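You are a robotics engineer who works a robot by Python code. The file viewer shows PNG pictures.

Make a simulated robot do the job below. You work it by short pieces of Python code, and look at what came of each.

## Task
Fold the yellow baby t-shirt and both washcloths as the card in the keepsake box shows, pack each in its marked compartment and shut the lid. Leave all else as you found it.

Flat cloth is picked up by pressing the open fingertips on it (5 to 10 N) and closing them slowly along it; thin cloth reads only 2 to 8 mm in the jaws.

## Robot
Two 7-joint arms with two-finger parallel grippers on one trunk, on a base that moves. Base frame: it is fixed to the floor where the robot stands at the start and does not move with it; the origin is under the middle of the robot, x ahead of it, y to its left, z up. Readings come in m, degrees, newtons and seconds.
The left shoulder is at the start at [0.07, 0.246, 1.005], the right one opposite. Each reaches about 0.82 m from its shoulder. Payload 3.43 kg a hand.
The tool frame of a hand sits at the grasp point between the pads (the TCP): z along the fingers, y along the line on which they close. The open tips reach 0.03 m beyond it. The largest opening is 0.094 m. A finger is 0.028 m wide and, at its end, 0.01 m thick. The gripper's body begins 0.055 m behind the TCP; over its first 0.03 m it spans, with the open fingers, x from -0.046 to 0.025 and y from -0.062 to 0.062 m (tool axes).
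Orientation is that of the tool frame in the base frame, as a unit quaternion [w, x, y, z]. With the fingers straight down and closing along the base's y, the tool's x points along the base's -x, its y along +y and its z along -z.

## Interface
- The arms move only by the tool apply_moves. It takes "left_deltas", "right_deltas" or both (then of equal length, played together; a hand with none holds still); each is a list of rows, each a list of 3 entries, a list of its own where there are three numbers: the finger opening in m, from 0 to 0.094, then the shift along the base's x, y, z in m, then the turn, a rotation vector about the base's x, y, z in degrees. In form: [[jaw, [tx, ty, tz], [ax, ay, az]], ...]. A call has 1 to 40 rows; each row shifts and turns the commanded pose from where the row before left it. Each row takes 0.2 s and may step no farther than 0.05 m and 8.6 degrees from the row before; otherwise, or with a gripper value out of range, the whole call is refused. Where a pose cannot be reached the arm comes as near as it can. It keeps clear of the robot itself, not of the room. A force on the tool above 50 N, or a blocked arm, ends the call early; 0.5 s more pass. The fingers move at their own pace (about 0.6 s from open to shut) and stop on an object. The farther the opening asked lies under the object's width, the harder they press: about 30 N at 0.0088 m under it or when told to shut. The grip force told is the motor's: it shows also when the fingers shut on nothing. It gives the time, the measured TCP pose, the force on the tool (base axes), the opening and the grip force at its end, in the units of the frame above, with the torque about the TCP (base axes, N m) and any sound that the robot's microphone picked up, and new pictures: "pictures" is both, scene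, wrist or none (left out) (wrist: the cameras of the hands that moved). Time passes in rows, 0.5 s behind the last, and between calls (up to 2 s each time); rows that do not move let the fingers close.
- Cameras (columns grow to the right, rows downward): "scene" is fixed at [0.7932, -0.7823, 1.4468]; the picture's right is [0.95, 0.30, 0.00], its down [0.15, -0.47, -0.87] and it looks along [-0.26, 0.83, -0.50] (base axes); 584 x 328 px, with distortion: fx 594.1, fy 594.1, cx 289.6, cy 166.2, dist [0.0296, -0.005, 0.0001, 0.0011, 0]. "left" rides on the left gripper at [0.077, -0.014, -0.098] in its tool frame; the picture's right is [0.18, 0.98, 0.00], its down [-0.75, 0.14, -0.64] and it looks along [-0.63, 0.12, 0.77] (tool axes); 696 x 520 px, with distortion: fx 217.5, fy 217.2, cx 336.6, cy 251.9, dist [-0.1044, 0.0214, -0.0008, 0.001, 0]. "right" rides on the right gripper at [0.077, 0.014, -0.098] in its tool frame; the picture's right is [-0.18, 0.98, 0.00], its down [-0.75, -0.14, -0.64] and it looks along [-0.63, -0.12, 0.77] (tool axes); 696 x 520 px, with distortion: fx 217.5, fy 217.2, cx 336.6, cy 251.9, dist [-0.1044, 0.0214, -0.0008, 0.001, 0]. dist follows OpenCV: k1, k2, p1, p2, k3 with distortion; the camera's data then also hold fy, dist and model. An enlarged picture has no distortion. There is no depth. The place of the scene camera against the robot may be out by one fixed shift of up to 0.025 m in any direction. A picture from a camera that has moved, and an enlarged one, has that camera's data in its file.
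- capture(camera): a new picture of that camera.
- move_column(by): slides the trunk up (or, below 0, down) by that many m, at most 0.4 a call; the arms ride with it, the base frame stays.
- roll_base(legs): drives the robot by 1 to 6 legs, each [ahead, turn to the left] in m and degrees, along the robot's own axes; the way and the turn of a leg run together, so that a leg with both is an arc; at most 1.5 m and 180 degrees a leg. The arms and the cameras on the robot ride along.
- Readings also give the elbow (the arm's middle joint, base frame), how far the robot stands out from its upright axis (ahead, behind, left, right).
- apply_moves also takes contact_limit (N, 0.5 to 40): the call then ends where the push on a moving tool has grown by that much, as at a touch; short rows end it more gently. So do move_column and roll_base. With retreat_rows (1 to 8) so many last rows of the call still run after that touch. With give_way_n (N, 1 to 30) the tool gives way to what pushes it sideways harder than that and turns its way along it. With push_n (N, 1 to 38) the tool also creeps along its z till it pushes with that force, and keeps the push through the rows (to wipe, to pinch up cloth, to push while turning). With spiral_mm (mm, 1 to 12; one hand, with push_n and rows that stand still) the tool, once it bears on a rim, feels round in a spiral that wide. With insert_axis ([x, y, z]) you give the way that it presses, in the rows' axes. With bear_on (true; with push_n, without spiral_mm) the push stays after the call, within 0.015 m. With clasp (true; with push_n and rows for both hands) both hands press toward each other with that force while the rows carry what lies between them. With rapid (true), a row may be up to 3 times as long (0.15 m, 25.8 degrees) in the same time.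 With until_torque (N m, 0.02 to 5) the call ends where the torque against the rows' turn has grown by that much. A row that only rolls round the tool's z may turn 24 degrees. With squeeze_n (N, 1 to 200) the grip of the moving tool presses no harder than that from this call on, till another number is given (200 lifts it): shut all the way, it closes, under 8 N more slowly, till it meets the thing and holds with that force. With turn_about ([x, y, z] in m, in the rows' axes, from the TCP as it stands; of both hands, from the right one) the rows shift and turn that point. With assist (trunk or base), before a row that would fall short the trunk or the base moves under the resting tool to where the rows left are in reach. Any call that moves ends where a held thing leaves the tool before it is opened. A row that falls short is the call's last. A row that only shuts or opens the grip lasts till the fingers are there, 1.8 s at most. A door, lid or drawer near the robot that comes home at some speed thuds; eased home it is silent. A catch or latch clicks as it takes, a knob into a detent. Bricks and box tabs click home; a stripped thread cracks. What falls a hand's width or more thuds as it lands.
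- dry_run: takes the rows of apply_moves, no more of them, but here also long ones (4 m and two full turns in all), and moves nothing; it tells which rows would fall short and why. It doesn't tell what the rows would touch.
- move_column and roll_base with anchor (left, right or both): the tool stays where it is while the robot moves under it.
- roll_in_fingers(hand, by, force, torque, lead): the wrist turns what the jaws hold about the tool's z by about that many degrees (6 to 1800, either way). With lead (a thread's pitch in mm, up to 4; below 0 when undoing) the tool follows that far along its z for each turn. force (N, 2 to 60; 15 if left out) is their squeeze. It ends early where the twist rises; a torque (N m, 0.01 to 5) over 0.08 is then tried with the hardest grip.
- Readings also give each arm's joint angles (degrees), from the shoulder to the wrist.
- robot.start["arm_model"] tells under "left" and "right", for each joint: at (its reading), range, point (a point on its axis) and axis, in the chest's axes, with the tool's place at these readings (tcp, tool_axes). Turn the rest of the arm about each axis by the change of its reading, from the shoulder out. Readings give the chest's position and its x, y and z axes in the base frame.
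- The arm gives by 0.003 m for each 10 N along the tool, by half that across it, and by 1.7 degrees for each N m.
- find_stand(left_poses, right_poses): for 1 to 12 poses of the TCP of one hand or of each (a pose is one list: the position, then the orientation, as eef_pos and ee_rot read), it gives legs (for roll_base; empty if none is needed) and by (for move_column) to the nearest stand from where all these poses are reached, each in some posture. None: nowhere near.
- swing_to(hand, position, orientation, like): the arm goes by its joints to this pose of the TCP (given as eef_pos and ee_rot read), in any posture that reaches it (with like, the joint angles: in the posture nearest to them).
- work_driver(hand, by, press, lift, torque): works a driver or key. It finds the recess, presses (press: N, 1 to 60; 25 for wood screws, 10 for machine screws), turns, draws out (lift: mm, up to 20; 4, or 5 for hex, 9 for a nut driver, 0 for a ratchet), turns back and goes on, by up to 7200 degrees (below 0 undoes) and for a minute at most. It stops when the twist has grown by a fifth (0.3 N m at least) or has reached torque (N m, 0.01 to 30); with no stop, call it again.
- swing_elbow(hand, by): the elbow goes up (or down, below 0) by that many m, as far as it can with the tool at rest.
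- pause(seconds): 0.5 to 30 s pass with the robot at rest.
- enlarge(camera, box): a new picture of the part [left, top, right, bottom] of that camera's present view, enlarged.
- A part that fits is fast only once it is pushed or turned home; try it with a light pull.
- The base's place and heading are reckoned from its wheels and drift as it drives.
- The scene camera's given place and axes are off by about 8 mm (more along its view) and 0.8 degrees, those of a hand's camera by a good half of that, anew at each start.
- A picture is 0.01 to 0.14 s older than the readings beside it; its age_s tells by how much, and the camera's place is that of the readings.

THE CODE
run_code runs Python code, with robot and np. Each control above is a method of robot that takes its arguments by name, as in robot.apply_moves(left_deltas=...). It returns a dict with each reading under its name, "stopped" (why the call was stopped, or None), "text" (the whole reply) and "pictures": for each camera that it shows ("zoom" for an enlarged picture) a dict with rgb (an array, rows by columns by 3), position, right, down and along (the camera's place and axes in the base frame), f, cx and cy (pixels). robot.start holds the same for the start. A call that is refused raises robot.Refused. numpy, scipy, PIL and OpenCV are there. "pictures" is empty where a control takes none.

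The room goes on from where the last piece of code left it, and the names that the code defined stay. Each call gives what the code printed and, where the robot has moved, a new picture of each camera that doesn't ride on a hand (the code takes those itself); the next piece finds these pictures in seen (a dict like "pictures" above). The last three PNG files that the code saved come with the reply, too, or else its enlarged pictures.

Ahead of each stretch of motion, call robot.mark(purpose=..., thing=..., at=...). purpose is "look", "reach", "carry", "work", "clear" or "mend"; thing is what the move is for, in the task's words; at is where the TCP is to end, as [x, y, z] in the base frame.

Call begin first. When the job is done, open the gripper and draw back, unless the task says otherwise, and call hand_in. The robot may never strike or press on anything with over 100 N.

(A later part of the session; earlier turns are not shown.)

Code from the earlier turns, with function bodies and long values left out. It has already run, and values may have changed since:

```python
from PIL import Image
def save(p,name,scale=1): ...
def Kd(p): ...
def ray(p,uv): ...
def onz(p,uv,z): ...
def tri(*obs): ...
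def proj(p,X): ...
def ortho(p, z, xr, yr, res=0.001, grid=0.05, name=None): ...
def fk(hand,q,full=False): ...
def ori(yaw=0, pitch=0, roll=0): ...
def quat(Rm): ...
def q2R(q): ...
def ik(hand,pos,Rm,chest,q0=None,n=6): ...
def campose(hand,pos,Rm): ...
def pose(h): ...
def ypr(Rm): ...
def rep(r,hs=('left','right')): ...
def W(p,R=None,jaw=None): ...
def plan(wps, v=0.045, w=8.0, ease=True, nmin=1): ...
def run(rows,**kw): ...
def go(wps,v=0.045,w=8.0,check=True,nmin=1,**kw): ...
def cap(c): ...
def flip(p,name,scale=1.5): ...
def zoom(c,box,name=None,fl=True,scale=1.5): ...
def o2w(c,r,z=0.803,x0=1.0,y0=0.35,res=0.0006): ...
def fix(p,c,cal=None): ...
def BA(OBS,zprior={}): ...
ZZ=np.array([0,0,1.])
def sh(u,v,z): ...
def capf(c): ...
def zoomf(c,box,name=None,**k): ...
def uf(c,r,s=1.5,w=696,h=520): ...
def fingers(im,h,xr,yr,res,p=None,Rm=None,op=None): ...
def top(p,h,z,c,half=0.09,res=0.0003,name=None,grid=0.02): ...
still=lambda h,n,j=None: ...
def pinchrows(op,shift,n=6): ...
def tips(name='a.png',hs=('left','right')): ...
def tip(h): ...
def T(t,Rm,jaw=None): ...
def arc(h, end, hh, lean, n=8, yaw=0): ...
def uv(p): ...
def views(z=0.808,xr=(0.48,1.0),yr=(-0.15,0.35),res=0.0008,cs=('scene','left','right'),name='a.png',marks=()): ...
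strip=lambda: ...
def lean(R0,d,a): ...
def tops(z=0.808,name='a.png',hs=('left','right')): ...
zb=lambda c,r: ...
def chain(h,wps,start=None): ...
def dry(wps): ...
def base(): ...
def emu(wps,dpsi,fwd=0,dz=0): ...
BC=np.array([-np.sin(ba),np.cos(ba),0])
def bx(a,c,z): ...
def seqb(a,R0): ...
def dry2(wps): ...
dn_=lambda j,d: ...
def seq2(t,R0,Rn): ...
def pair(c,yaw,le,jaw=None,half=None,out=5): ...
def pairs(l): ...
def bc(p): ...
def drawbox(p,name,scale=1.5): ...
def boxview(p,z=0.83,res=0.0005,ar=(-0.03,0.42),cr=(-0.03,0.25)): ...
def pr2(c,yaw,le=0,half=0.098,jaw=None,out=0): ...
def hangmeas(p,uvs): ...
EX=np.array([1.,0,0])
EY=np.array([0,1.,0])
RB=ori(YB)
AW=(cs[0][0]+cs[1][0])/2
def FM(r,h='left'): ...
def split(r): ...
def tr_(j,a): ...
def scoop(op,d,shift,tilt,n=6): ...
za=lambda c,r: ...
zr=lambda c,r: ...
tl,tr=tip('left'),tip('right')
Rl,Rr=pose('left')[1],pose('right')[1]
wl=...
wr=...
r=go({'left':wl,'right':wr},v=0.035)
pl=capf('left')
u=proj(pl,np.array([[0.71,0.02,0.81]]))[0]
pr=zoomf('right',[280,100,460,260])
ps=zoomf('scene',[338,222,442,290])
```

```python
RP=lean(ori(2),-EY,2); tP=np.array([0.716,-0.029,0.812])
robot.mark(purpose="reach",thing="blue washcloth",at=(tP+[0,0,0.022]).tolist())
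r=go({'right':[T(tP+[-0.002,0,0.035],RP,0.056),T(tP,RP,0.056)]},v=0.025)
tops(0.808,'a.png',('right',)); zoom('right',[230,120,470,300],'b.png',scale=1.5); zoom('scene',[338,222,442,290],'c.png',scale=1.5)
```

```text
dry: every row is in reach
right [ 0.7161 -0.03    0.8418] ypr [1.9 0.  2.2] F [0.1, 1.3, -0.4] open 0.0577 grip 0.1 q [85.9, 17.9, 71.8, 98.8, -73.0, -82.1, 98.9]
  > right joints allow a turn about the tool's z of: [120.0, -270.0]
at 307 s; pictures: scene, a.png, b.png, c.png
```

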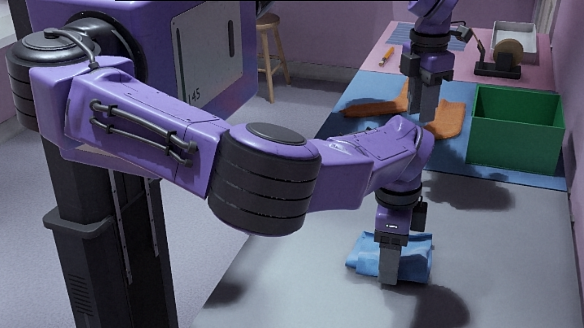

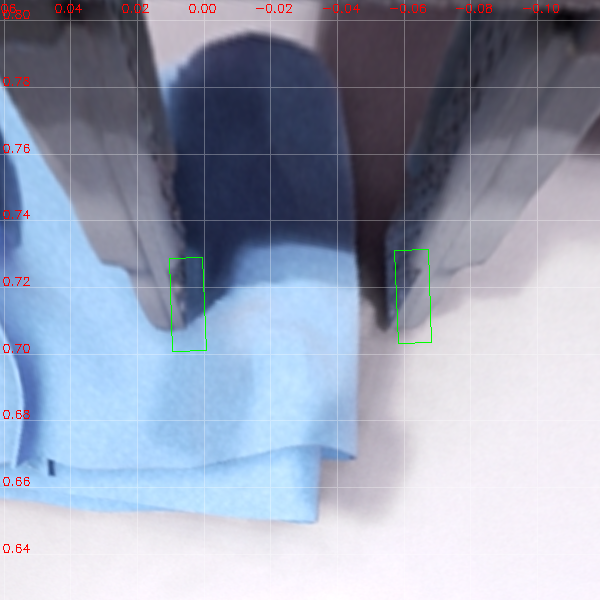

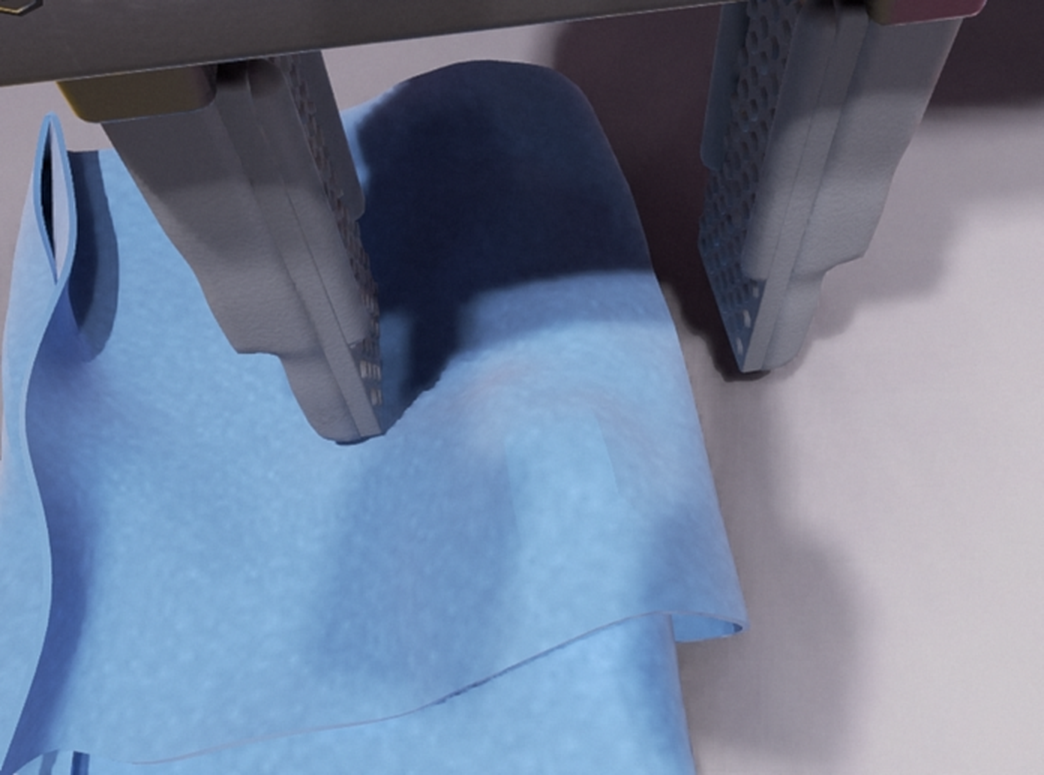

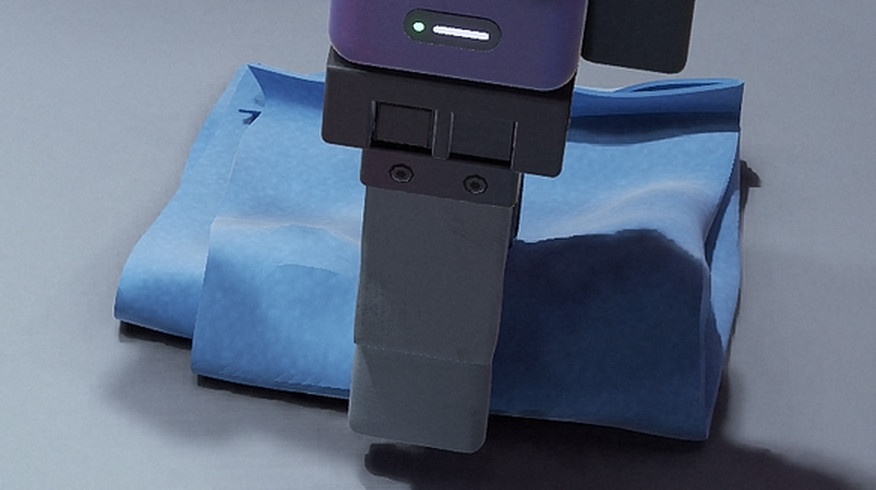

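```python
robot.mark(purpose="reach",thing="blue washcloth",at=[0.716,-0.008,0.833])
r=run({'right_deltas':[dn_(0.056,[0,0,-0.003]),dn_(0.056,[0,0,-0.002])]+still('right',4,0.056)+scoop(0.056,EY,0.022,5,n=8)},push_n=7)
print(tip('right'))
zoom('right',[280,100,460,260],'a.png',scale=1.5); zoom('scene',[338,212,442,290],'c.png',scale=1.5)
pl=capf('left'); u=proj(pl,np.array([[0.71,0.02,0.81]]))[0]
zoom('left',[u[0]-60,u[1]-45,u[0]+60,u[1]+45],'b.png',scale=1.3)
```

```text
right [ 0.7167 -0.0111  0.8329] ypr [2.  0.4 7.2] F [-0.5, -1.2, 5.6] open 0.0082 grip 23.8 q [83.8, 17.3, 72.4, 97.4, -75.7, -76.2, 96.1]
  > right joints allow a turn about the tool's z of: [120.0, -270.0]
[ 0.7168 -0.0073  0.8031]
at 310 s; pictures: scene, a.png, c.png, b.png
```

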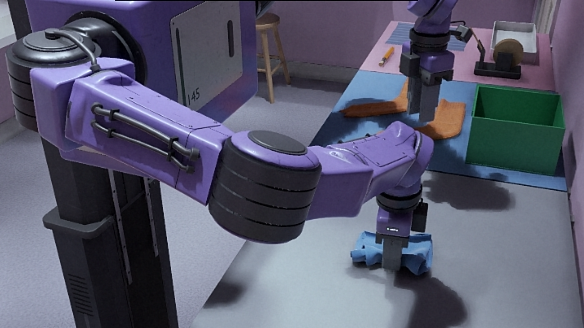

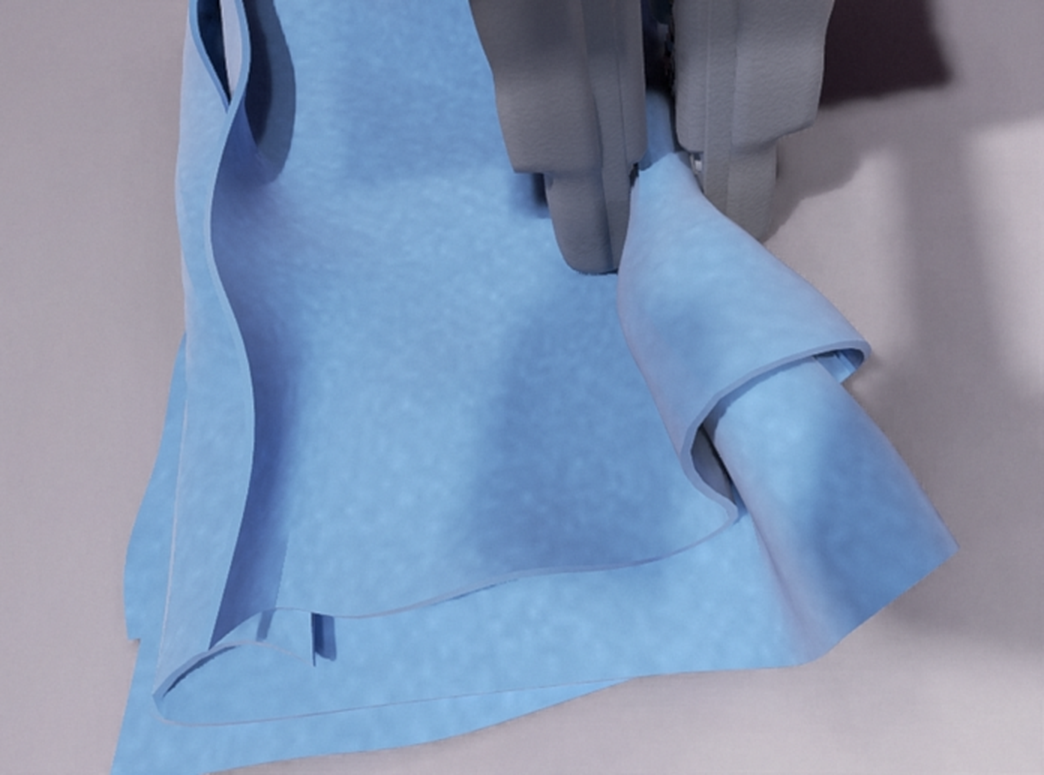

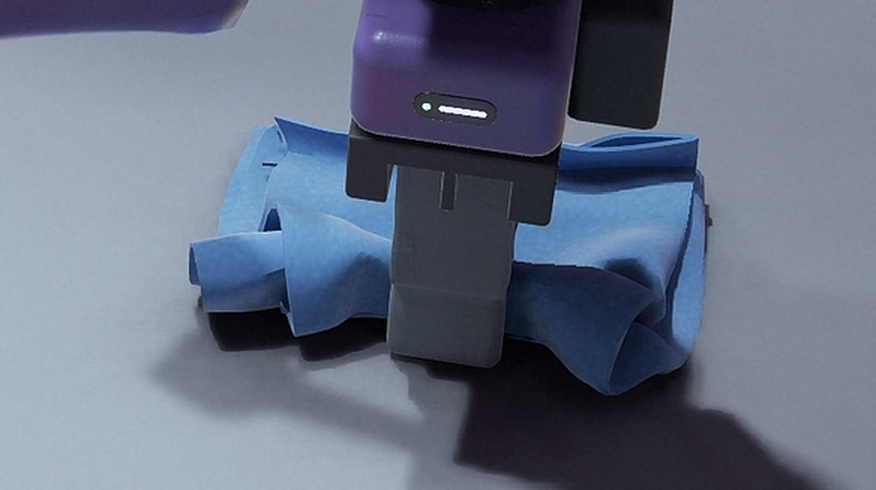

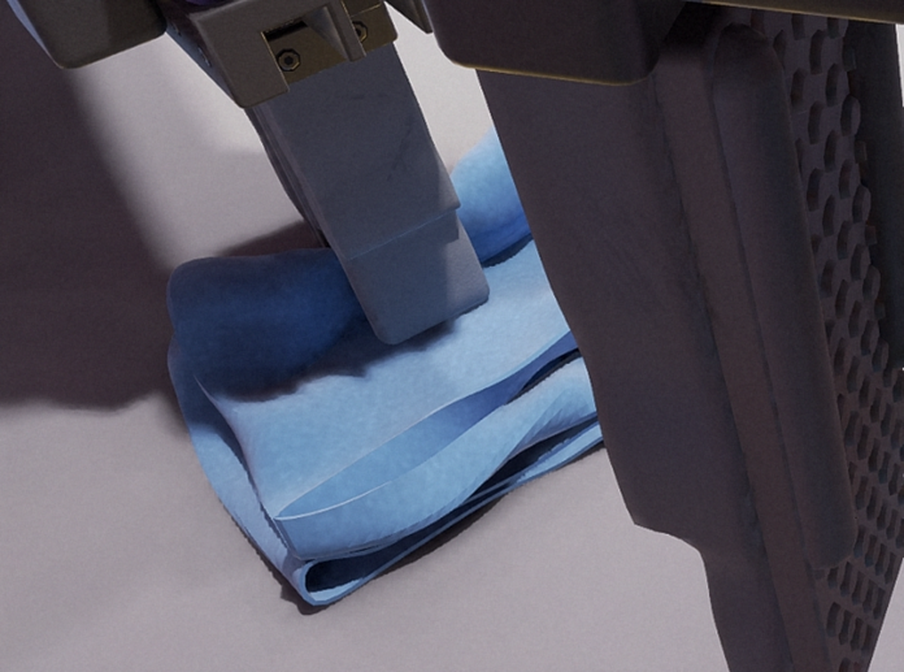

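```python
robot.mark(purpose="carry",thing="blue washcloth",at=(bx(AW,0.075,0.875)).tolist())
r=go({'right':[T([0.7167,-0.004,0.822],lean(ori(2),-EY,5),0),T([0.7167,0.008,0.848],lean(ori(2),-EY,2),0)]},v=0.014)
zoom('right',[280,60,480,260],'a.png',scale=1.5); zoom('scene',[330,200,450,290],'c.png',scale=1.5)
pl=capf('left'); u=proj(pl,np.array([[0.71,0.02,0.82]]))[0]
zoom('left',[u[0]-60,u[1]-45,u[0]+60,u[1]+45],'b.png',scale=1.3)
```

```text
dry: every row is in reach
right [0.7164 0.0077 0.8752] ypr [2.1 0.1 1.9] F [-0.1, 1.1, -1.2] open 0.0049 grip 30.1 q [90.3, 11.5, 73.0, 95.9, -66.7, -84.5, 101.8]
  > right joints allow a turn about the tool's z of: [110.0, -280.0]
at 312 s; pictures: scene, a.png, c.png, b.png
```

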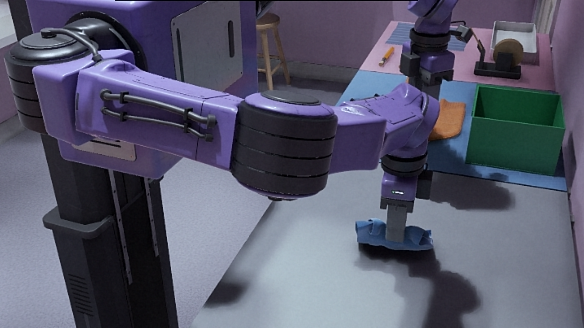

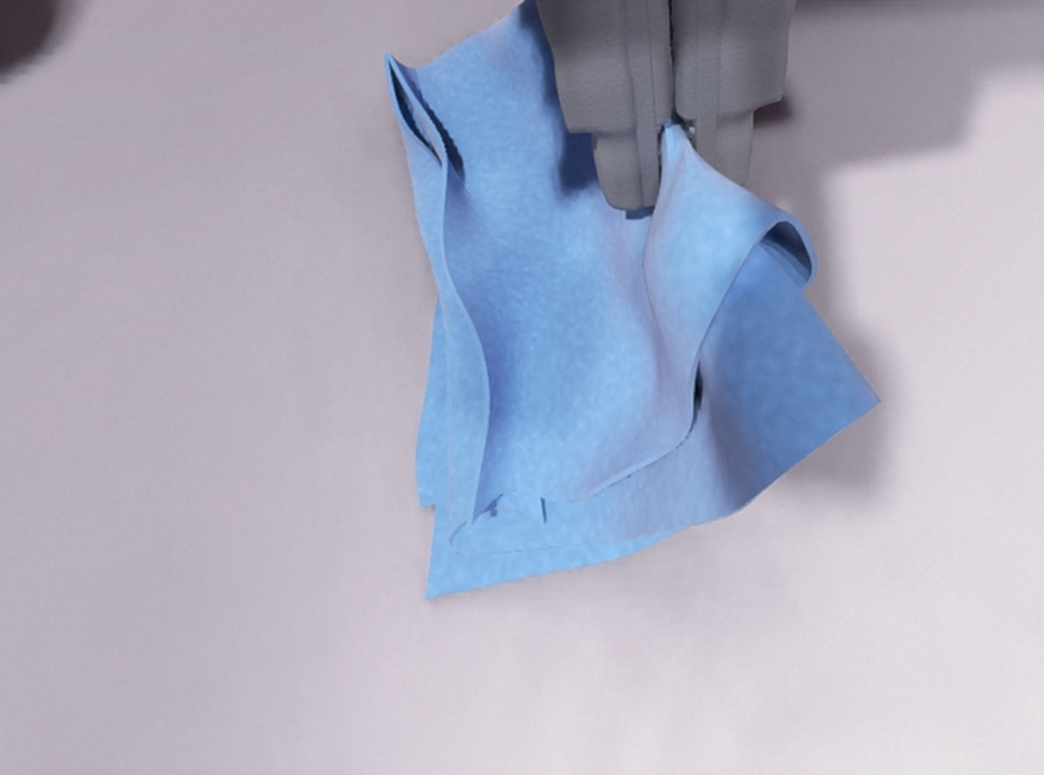

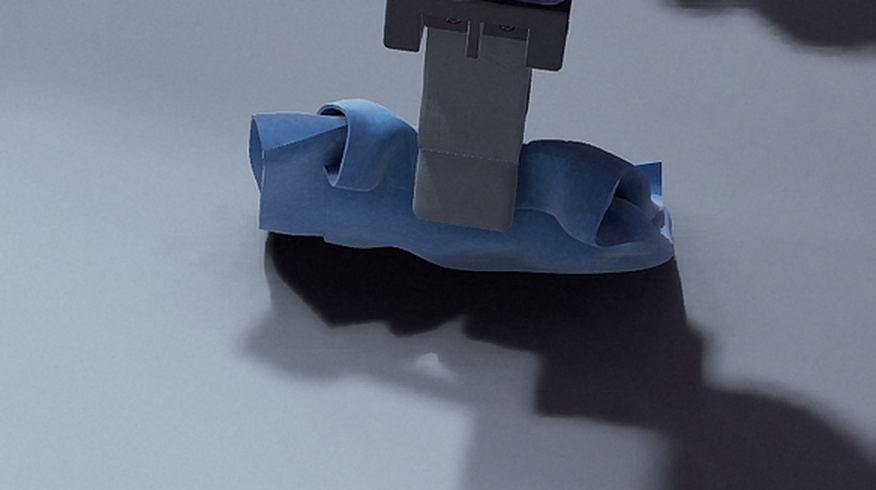

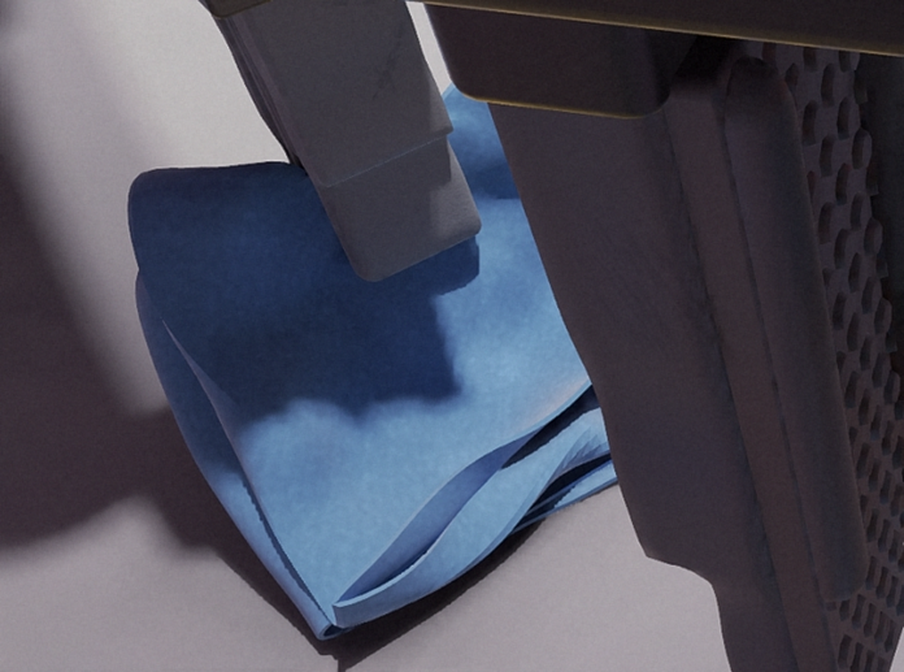

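```python
r=go({'right':[T([0.7167,0.018,0.885],ori(2),0),T([0.72,0.012,0.925],ori(0),0)]},v=0.02)
print(r['right_elbow'])
zoom('right',[280,60,480,260],'a.png',scale=1.5); zoom('scene',[330,170,470,290],'c.png',scale=1.5)
pl=capf('left'); u=proj(pl,np.array([[0.72,0.02,0.89]]))[0]; print(u)
zoom('left',[u[0]-70,u[1]-55,u[0]+70,u[1]+55],'b.png',scale=1.3)
```

```text
dry: every row is in reach
right [0.7199 0.0122 0.955 ] ypr [-0.1 -0.   0.2] F [-0.2, 0.9, -0.7] open 0.0049 grip 30.4 q [99.7, 10.8, 76.7, 96.6, -54.0, -92.5, 106.4]
  > right joints allow a turn about the tool's z of: [100.0, -310.0]
[0.627, -0.304, 1.213]
[438.9551 301.9796]
at 315 s; pictures: scene, a.png, c.png, b.png
```

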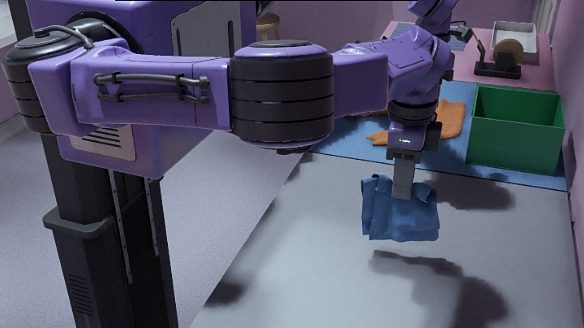

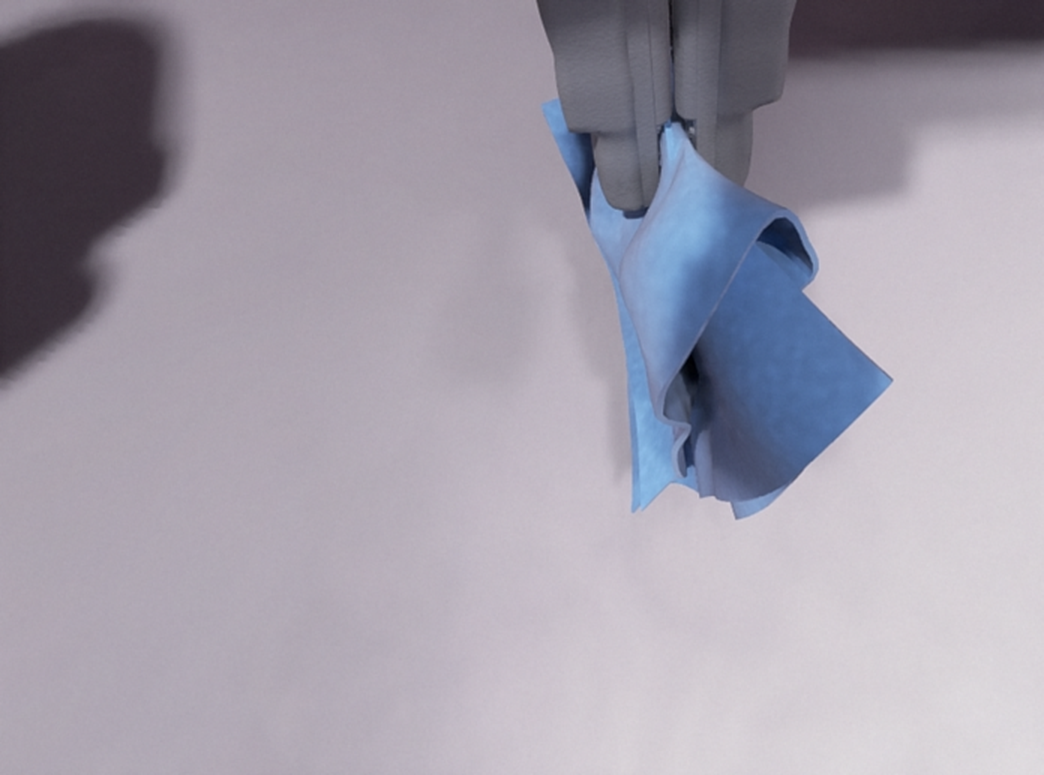

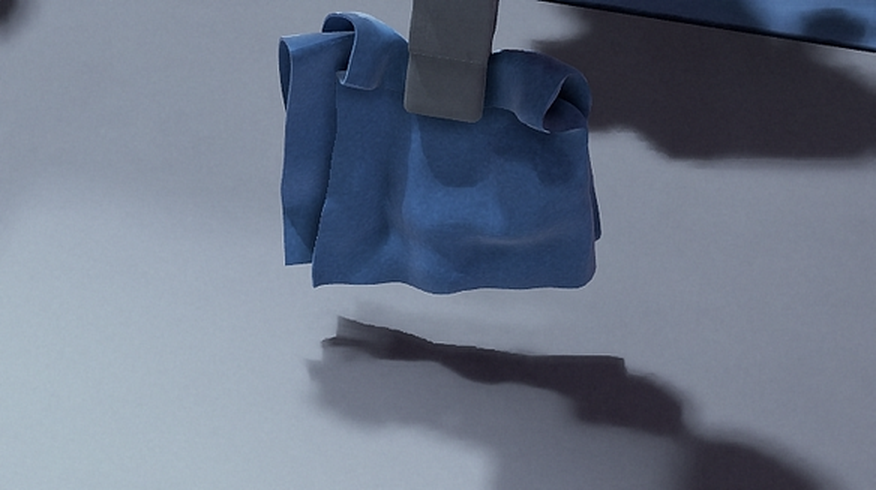

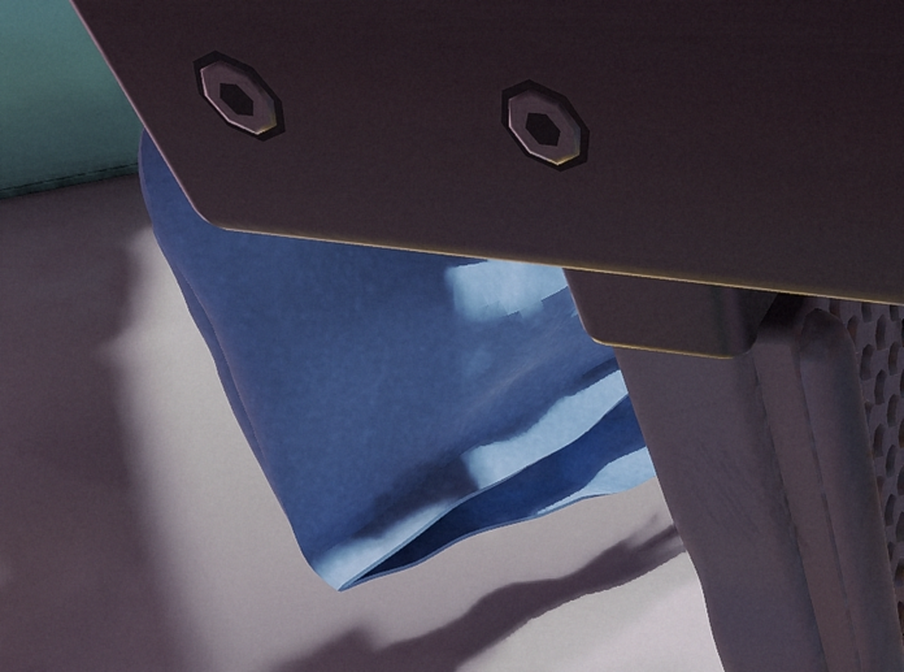

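```python
robot.mark(purpose="carry",thing="blue washcloth",at=(bx(AW,0.09,0.87)).tolist())
r=rep(robot.swing_elbow(hand='right',by=0.15),['right']); print(r['right_elbow'])
wp=[T([0.76,-0.12,0.975],ori(-5),0),T(bx(AW-0.01,0.27,0.995),ori(-12),0),T(bx(AW,0.185,0.985),RB,0)]
print(robot.dry_run(**plan({'right':wp},0.035,8.0))['text'])
print(bx(AW,0.185,0.985), r['chest'] if 'chest' in r else [k for k in r if 'chest' in k])
```

```text
right [0.7201 0.0116 0.9548] ypr [-0.2 -0.   0.2] F [-0.3, 1.2, -0.5] open 0.0049 grip 30.3 q [135.5, -11.0, 42.7, 96.6, -16.4, -54.4, 70.5]
[0.561, -0.197, 1.355]
every row is in reach
[ 0.8737 -0.4034  0.985 ] ['chest position', 'chest axes']
at 317 s; pictures: scene
```

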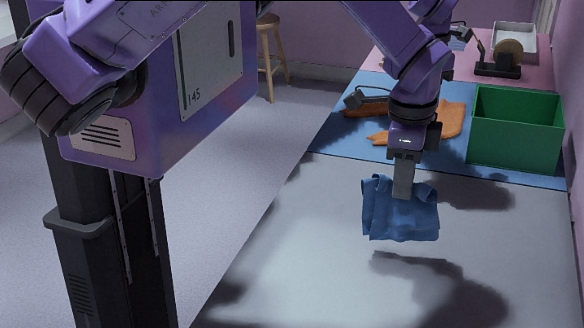

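```python
r=go({'right':wp[:2]},v=0.035)
print(r['right_elbow'], bc(np.array(r['right_elbow'])))
pr=capf('right'); drawbox(pr,'a.png'); Image.fromarray(boxview(pr,0.82)).save('b.png')
```

```text
dry: every row is in reach
right [ 0.884  -0.3187  1.0252] ypr [-11.8  -0.2  -0.3] F [-0.2, 1.8, -0.6] open 0.0049 grip 30.0 q [127.9, 20.3, 25.5, 69.4, -12.3, -80.6, 45.8]
  > right joints allow a turn about the tool's z of: [150.0, -250.0]
[0.569, -0.362, 1.319] [-0.0009  0.1504  1.319 ]
at 320 s; pictures: scene, a.png, b.png
```

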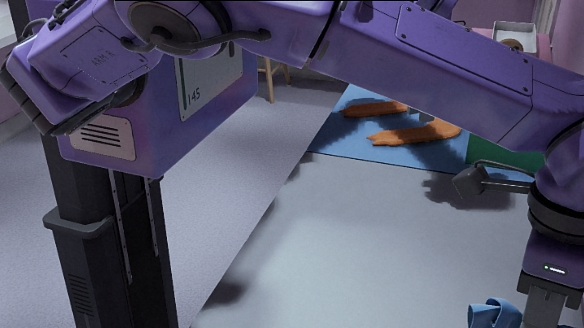

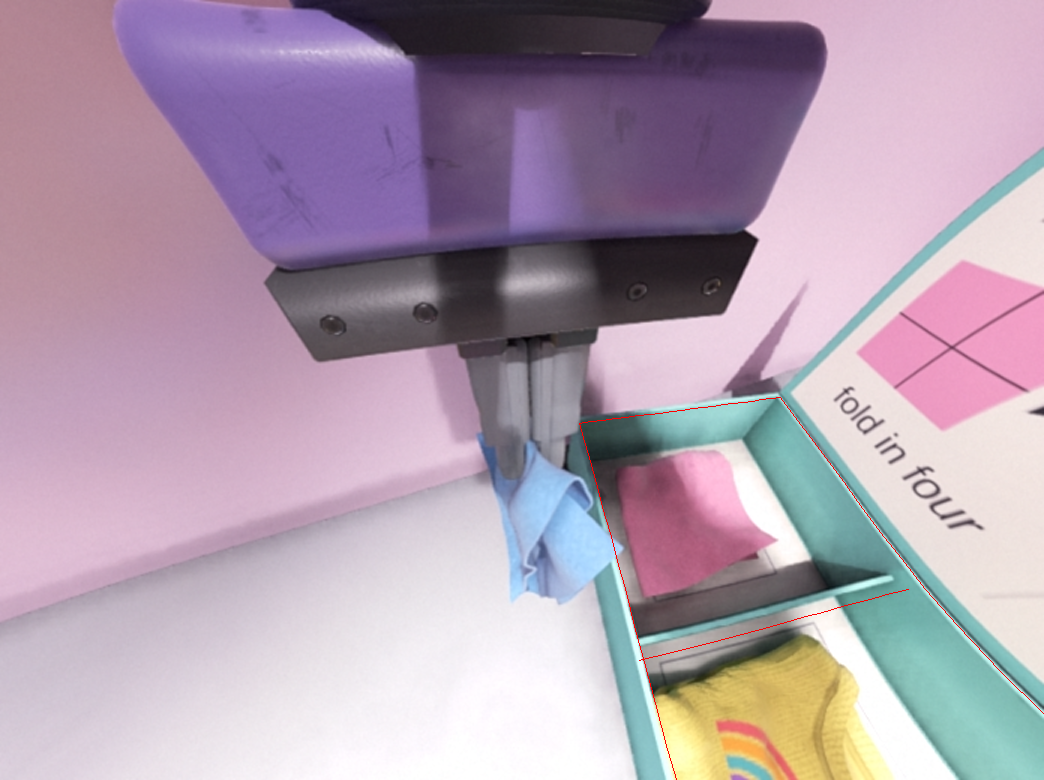

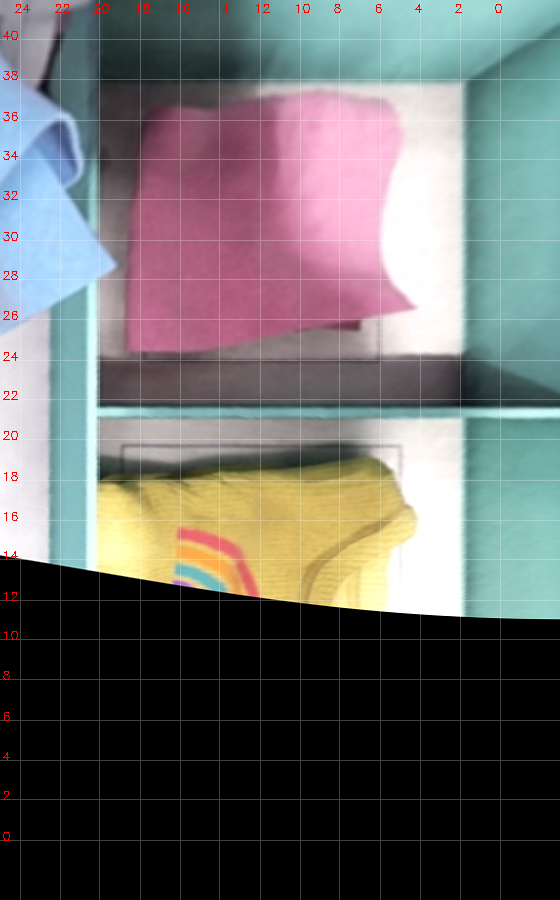

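```python
A2=0.307
wp=[T(bx(A2,0.205,0.993),RB,0),T(bx(A2,0.177,0.975),RB,0),T(bx(A2,0.174,0.925),RB,0)]
r=go({'right':wp},v=0.025)
print(r['right_elbow'], bc(np.array(r['right_elbow'])))
flip(capf('right'),'a.png',1.5); zoom('right',[250,40,490,260],'b.png',scale=1.5)
```

```text
dry: every row is in reach
right [ 0.8743 -0.414   0.9547] ypr [-14.2   0.1  -0.1] F [-0.5, 1.9, -0.7] open 0.0049 grip 30.0 q [121.0, 28.9, 21.6, 66.5, -18.0, -73.1, 36.1]
  > right joints allow a turn about the tool's z of: [160.0, -230.0]
[0.567, -0.404, 1.28] [0.0074 0.1092 1.28  ]
at 322 s; pictures: scene, a.png, b.png
```

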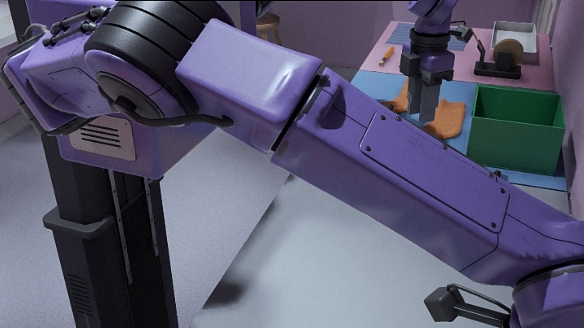

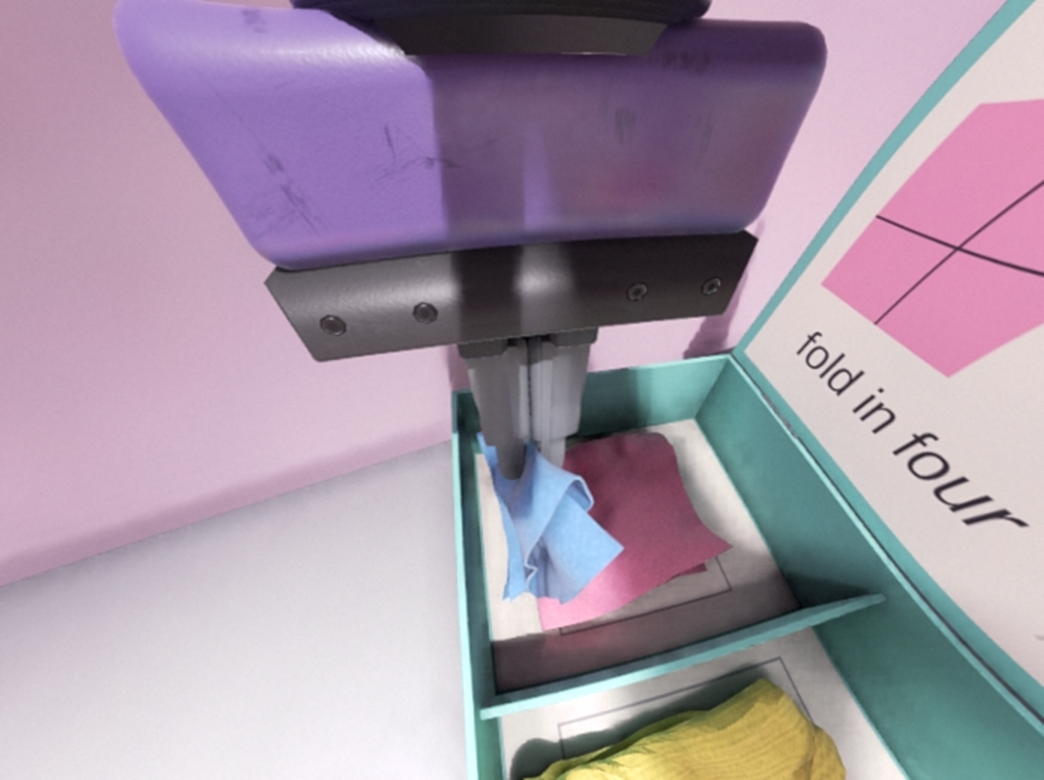

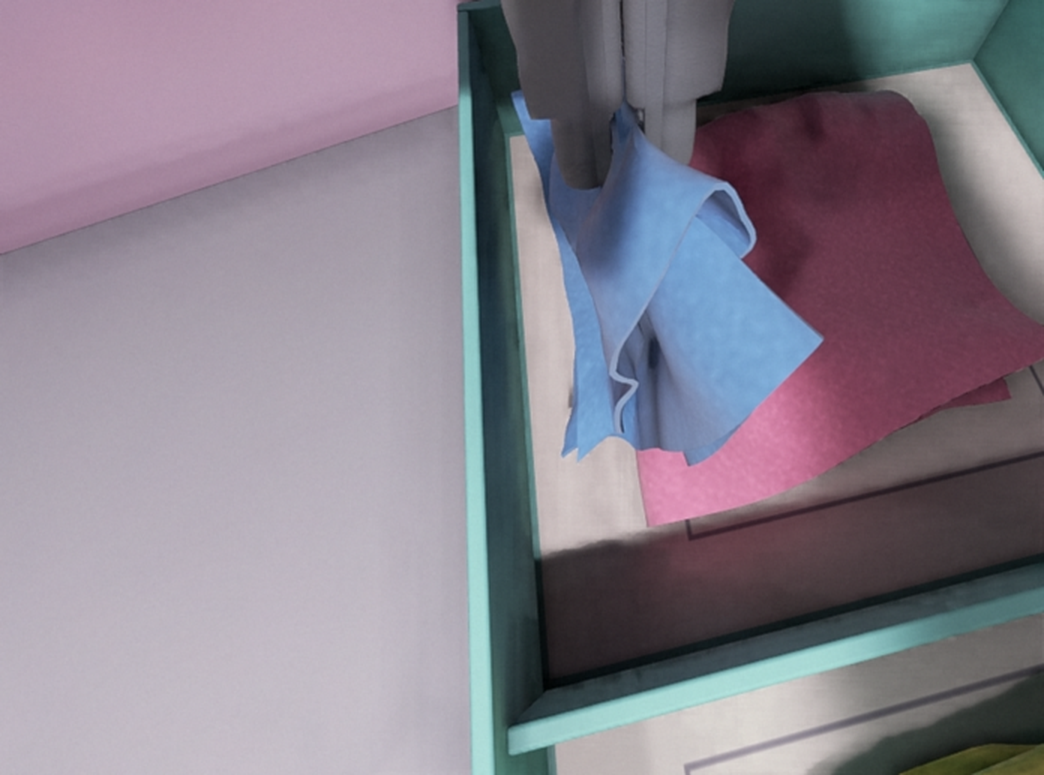

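```python
wp=[T(bx(A2,0.168,0.905),RB,0),T(bx(A2,0.150,0.884),RB,0),T(bx(A2,0.127,0.864),RB,0),T(bx(A2,0.105,0.849),RB,0)]
r=go({'right':wp},v=0.018)
print(r['right_elbow'], bc(np.array(r['right_elbow'])))
pr=capf('right'); flip(pr,'a.png',1.5); zoom('right',[230,40,490,280],'b.png',scale=1.5); Image.fromarray(boxview(pr,0.825)).save('c.png')
```

```text
dry: every row is in reach
right [ 0.8557 -0.4817  0.8795] ypr [-14.3   0.1   0. ] F [-0.4, 1.8, -0.5] open 0.0049 grip 30.2 q [111.3, 34.2, 20.4, 60.4, -20.0, -66.4, 25.3]
  > right joints allow a turn about the tool's z of: [170.0, -210.0]
[0.567, -0.428, 1.234] [0.0133 0.0859 1.234 ]
at 324 s; pictures: scene, a.png, b.png, c.png
```

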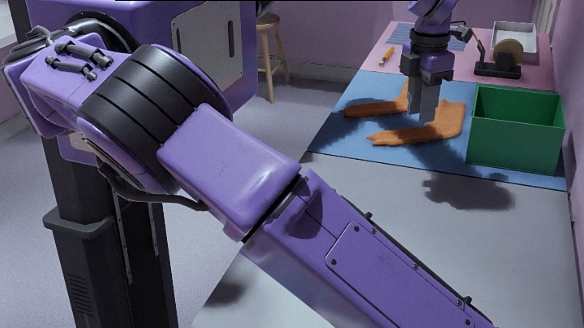

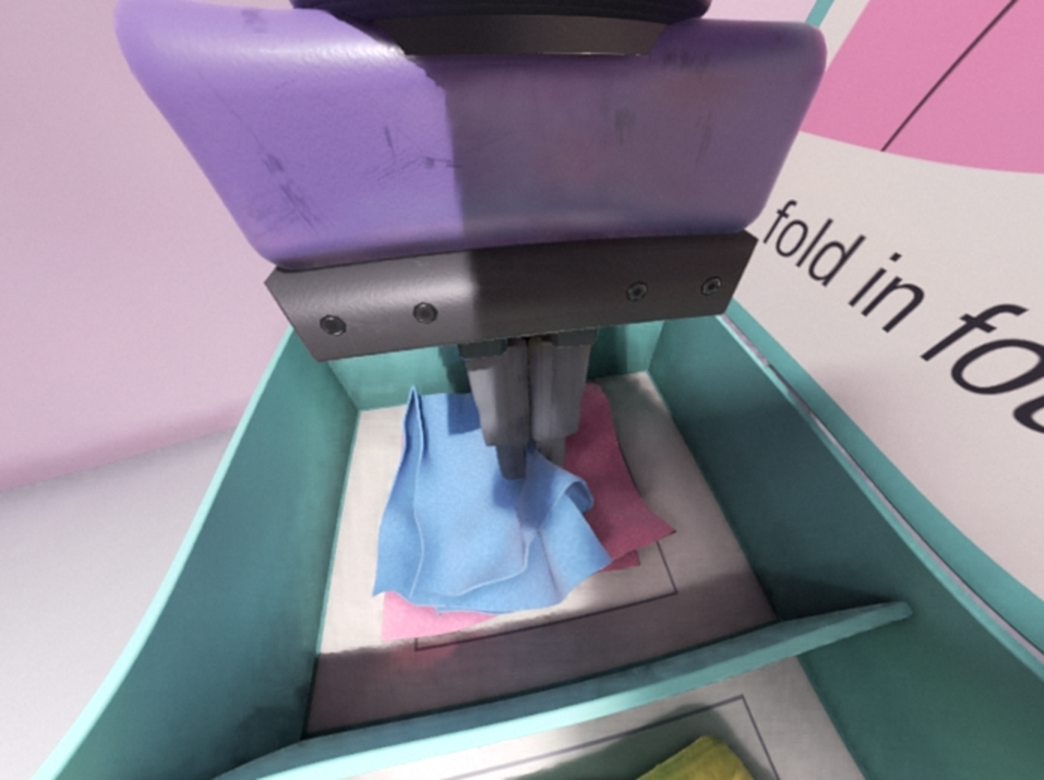

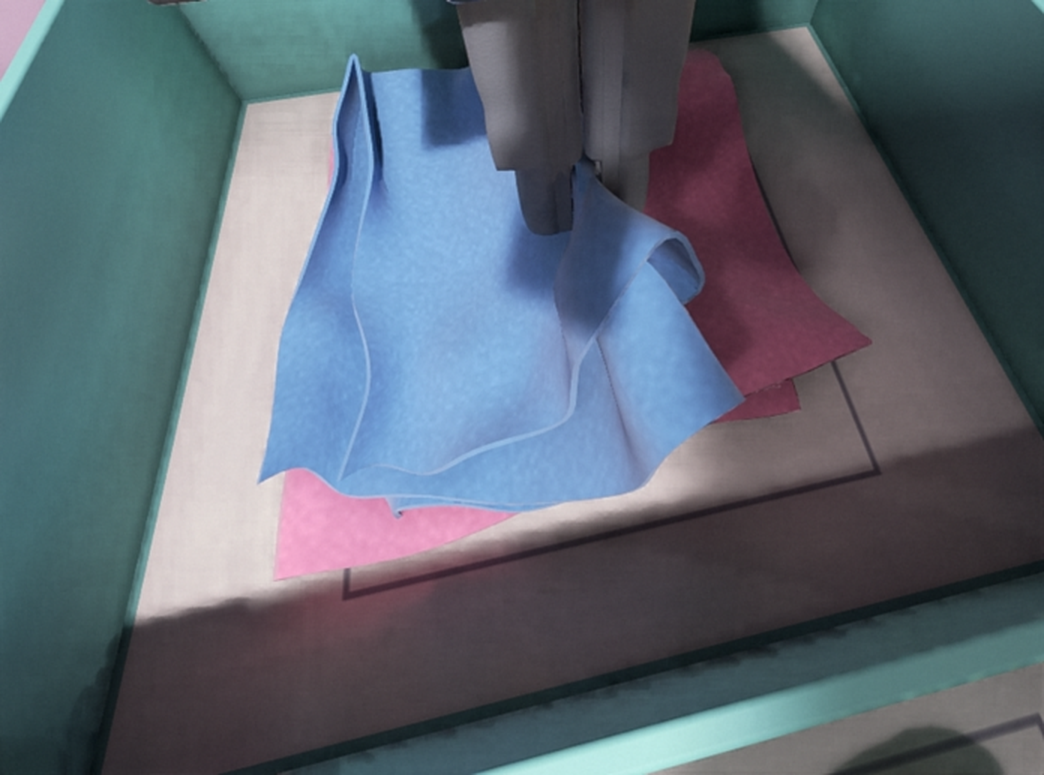

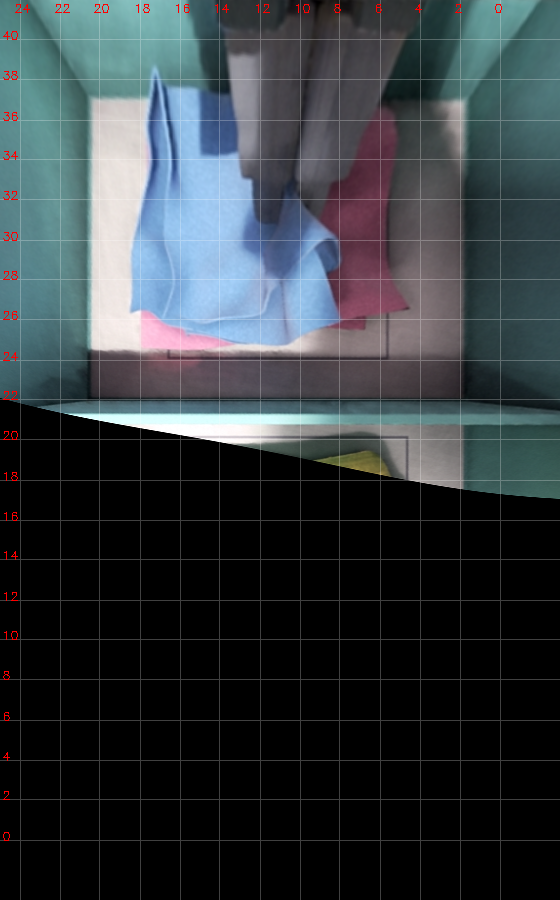

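```python
wp=[T(bx(A2,0.093,0.843),RB,0),T(bx(A2,0.084,0.836),RB,0)]
r=go({'right':wp},v=0.012)
print(r['right_elbow'], bc(np.array(r['right_elbow'])))
pr=capf('right'); zoom('right',[250,60,510,290],'b.png',scale=1.5); Image.fromarray(boxview(pr,0.825)).save('c.png'); zoom('right',[360,85,480,175],'a.png',scale=1.5)
```

```text
dry: every row is in reach
right [ 0.8514 -0.502   0.8656] ypr [-14.3   0.1   0. ] F [0.0, 1.1, -0.3] open 0.0049 grip 29.9 q [108.4, 35.5, 20.8, 57.1, -19.4, -66.2, 22.2]
  > right joints allow a turn about the tool's z of: [170.0, -210.0]
[0.567, -0.433, 1.22] [0.0146 0.081  1.22  ]
at 325 s; pictures: scene, b.png, c.png, a.png
```

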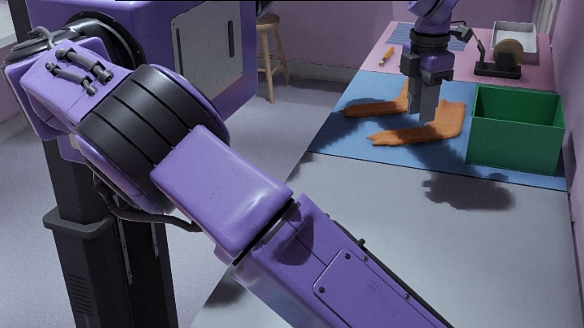

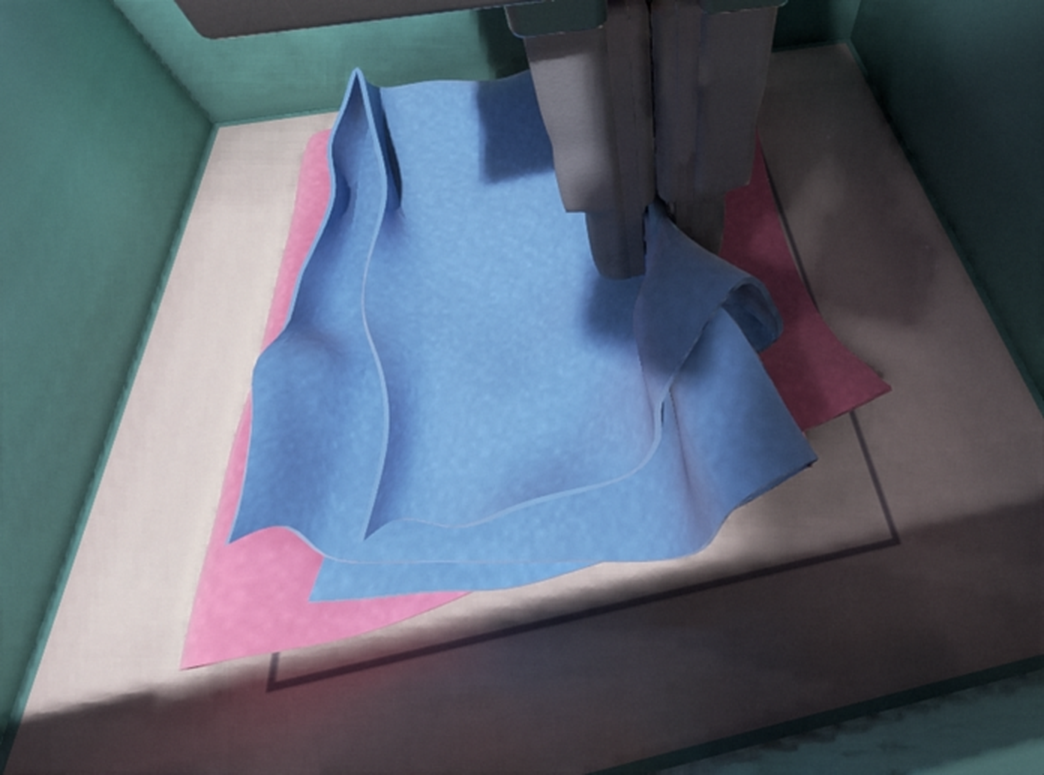

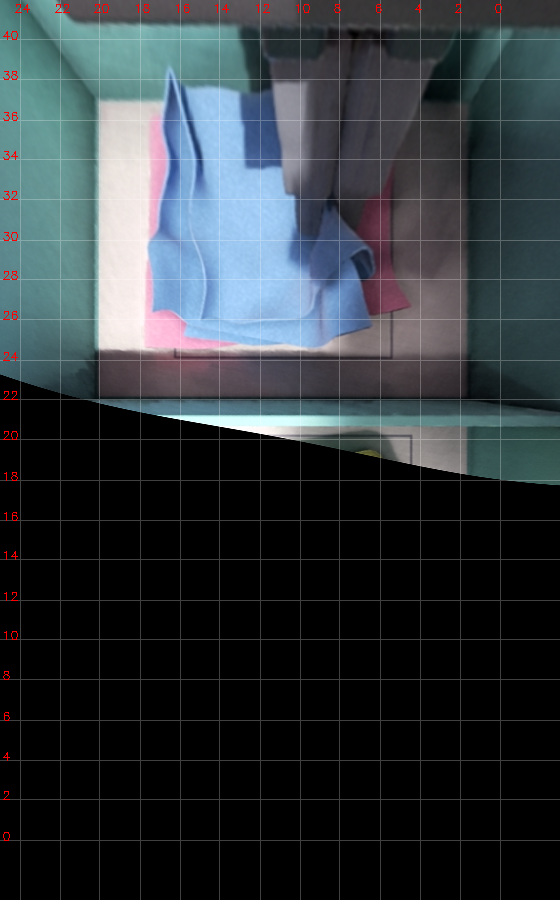

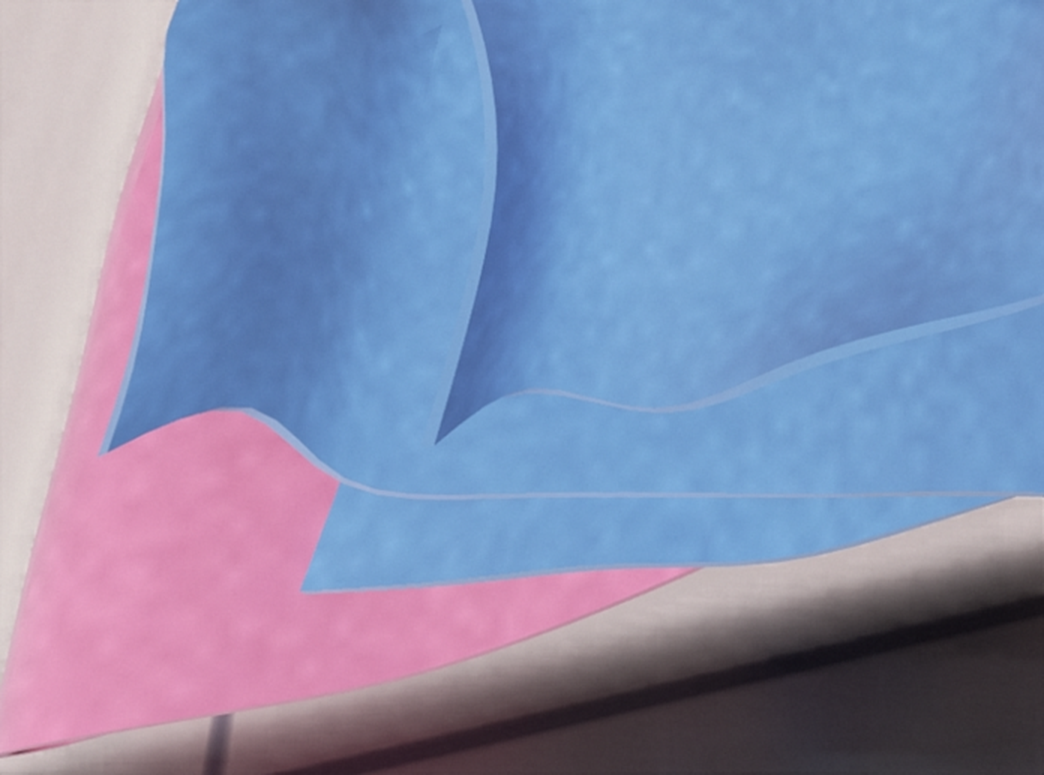

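```python
robot.mark(purpose="clear",thing="blue washcloth",at=(bx(0.27,0.125,0.97)).tolist())
d=-BC*0.003
r=run({'right_deltas':[dn_(0.02,d),dn_(0.026,d)]})
wp=[T(bx(A2,0.062,0.838),lean(RB,BC,8),0.026),T(bx(A2,0.046,0.846),lean(RB,BC,17),0.026),T(bx(A2,0.046,0.87),lean(RB,BC,18),0.026),T(bx(0.30,0.075,0.91),lean(RB,BC,10),0.03),T(bx(0.285,0.12,0.945),RB,0.04)]
r=go({'right':wp},v=0.022)
print(r['right_elbow'], bc(np.array(r['right_elbow'])))
pr=capf('right'); flip(pr,'a.png',1.5); zoom('right',[240,100,460,280],'b.png',scale=1.5); Image.fromarray(boxview(pr,0.83)).save('c.png')
```

```text
right [ 0.8503 -0.508   0.8653] ypr [-14.1  -0.2   0.4] F [-0.5, 1.9, -0.7] open 0.026 grip 0.2 q [107.7, 36.0, 21.3, 55.8, -18.6, -67.3, 21.1]
  > right joints allow a turn about the tool's z of: [170.0, -210.0]
dry: every row is in reach
right [ 0.8382 -0.4607  0.9758] ypr [-14.2   0.2  -0.3] F [-0.1, 0.6, -0.4] open 0.041 grip 0.1 q [129.7, 34.9, 15.4, 73.6, -19.2, -72.8, 32.6]
  > right joints allow a turn about the tool's z of: [170.0, -230.0]
[0.533, -0.43, 1.303] [-0.0191  0.0756  1.303 ]
at 328 s; pictures: scene, a.png, b.png, c.png
```

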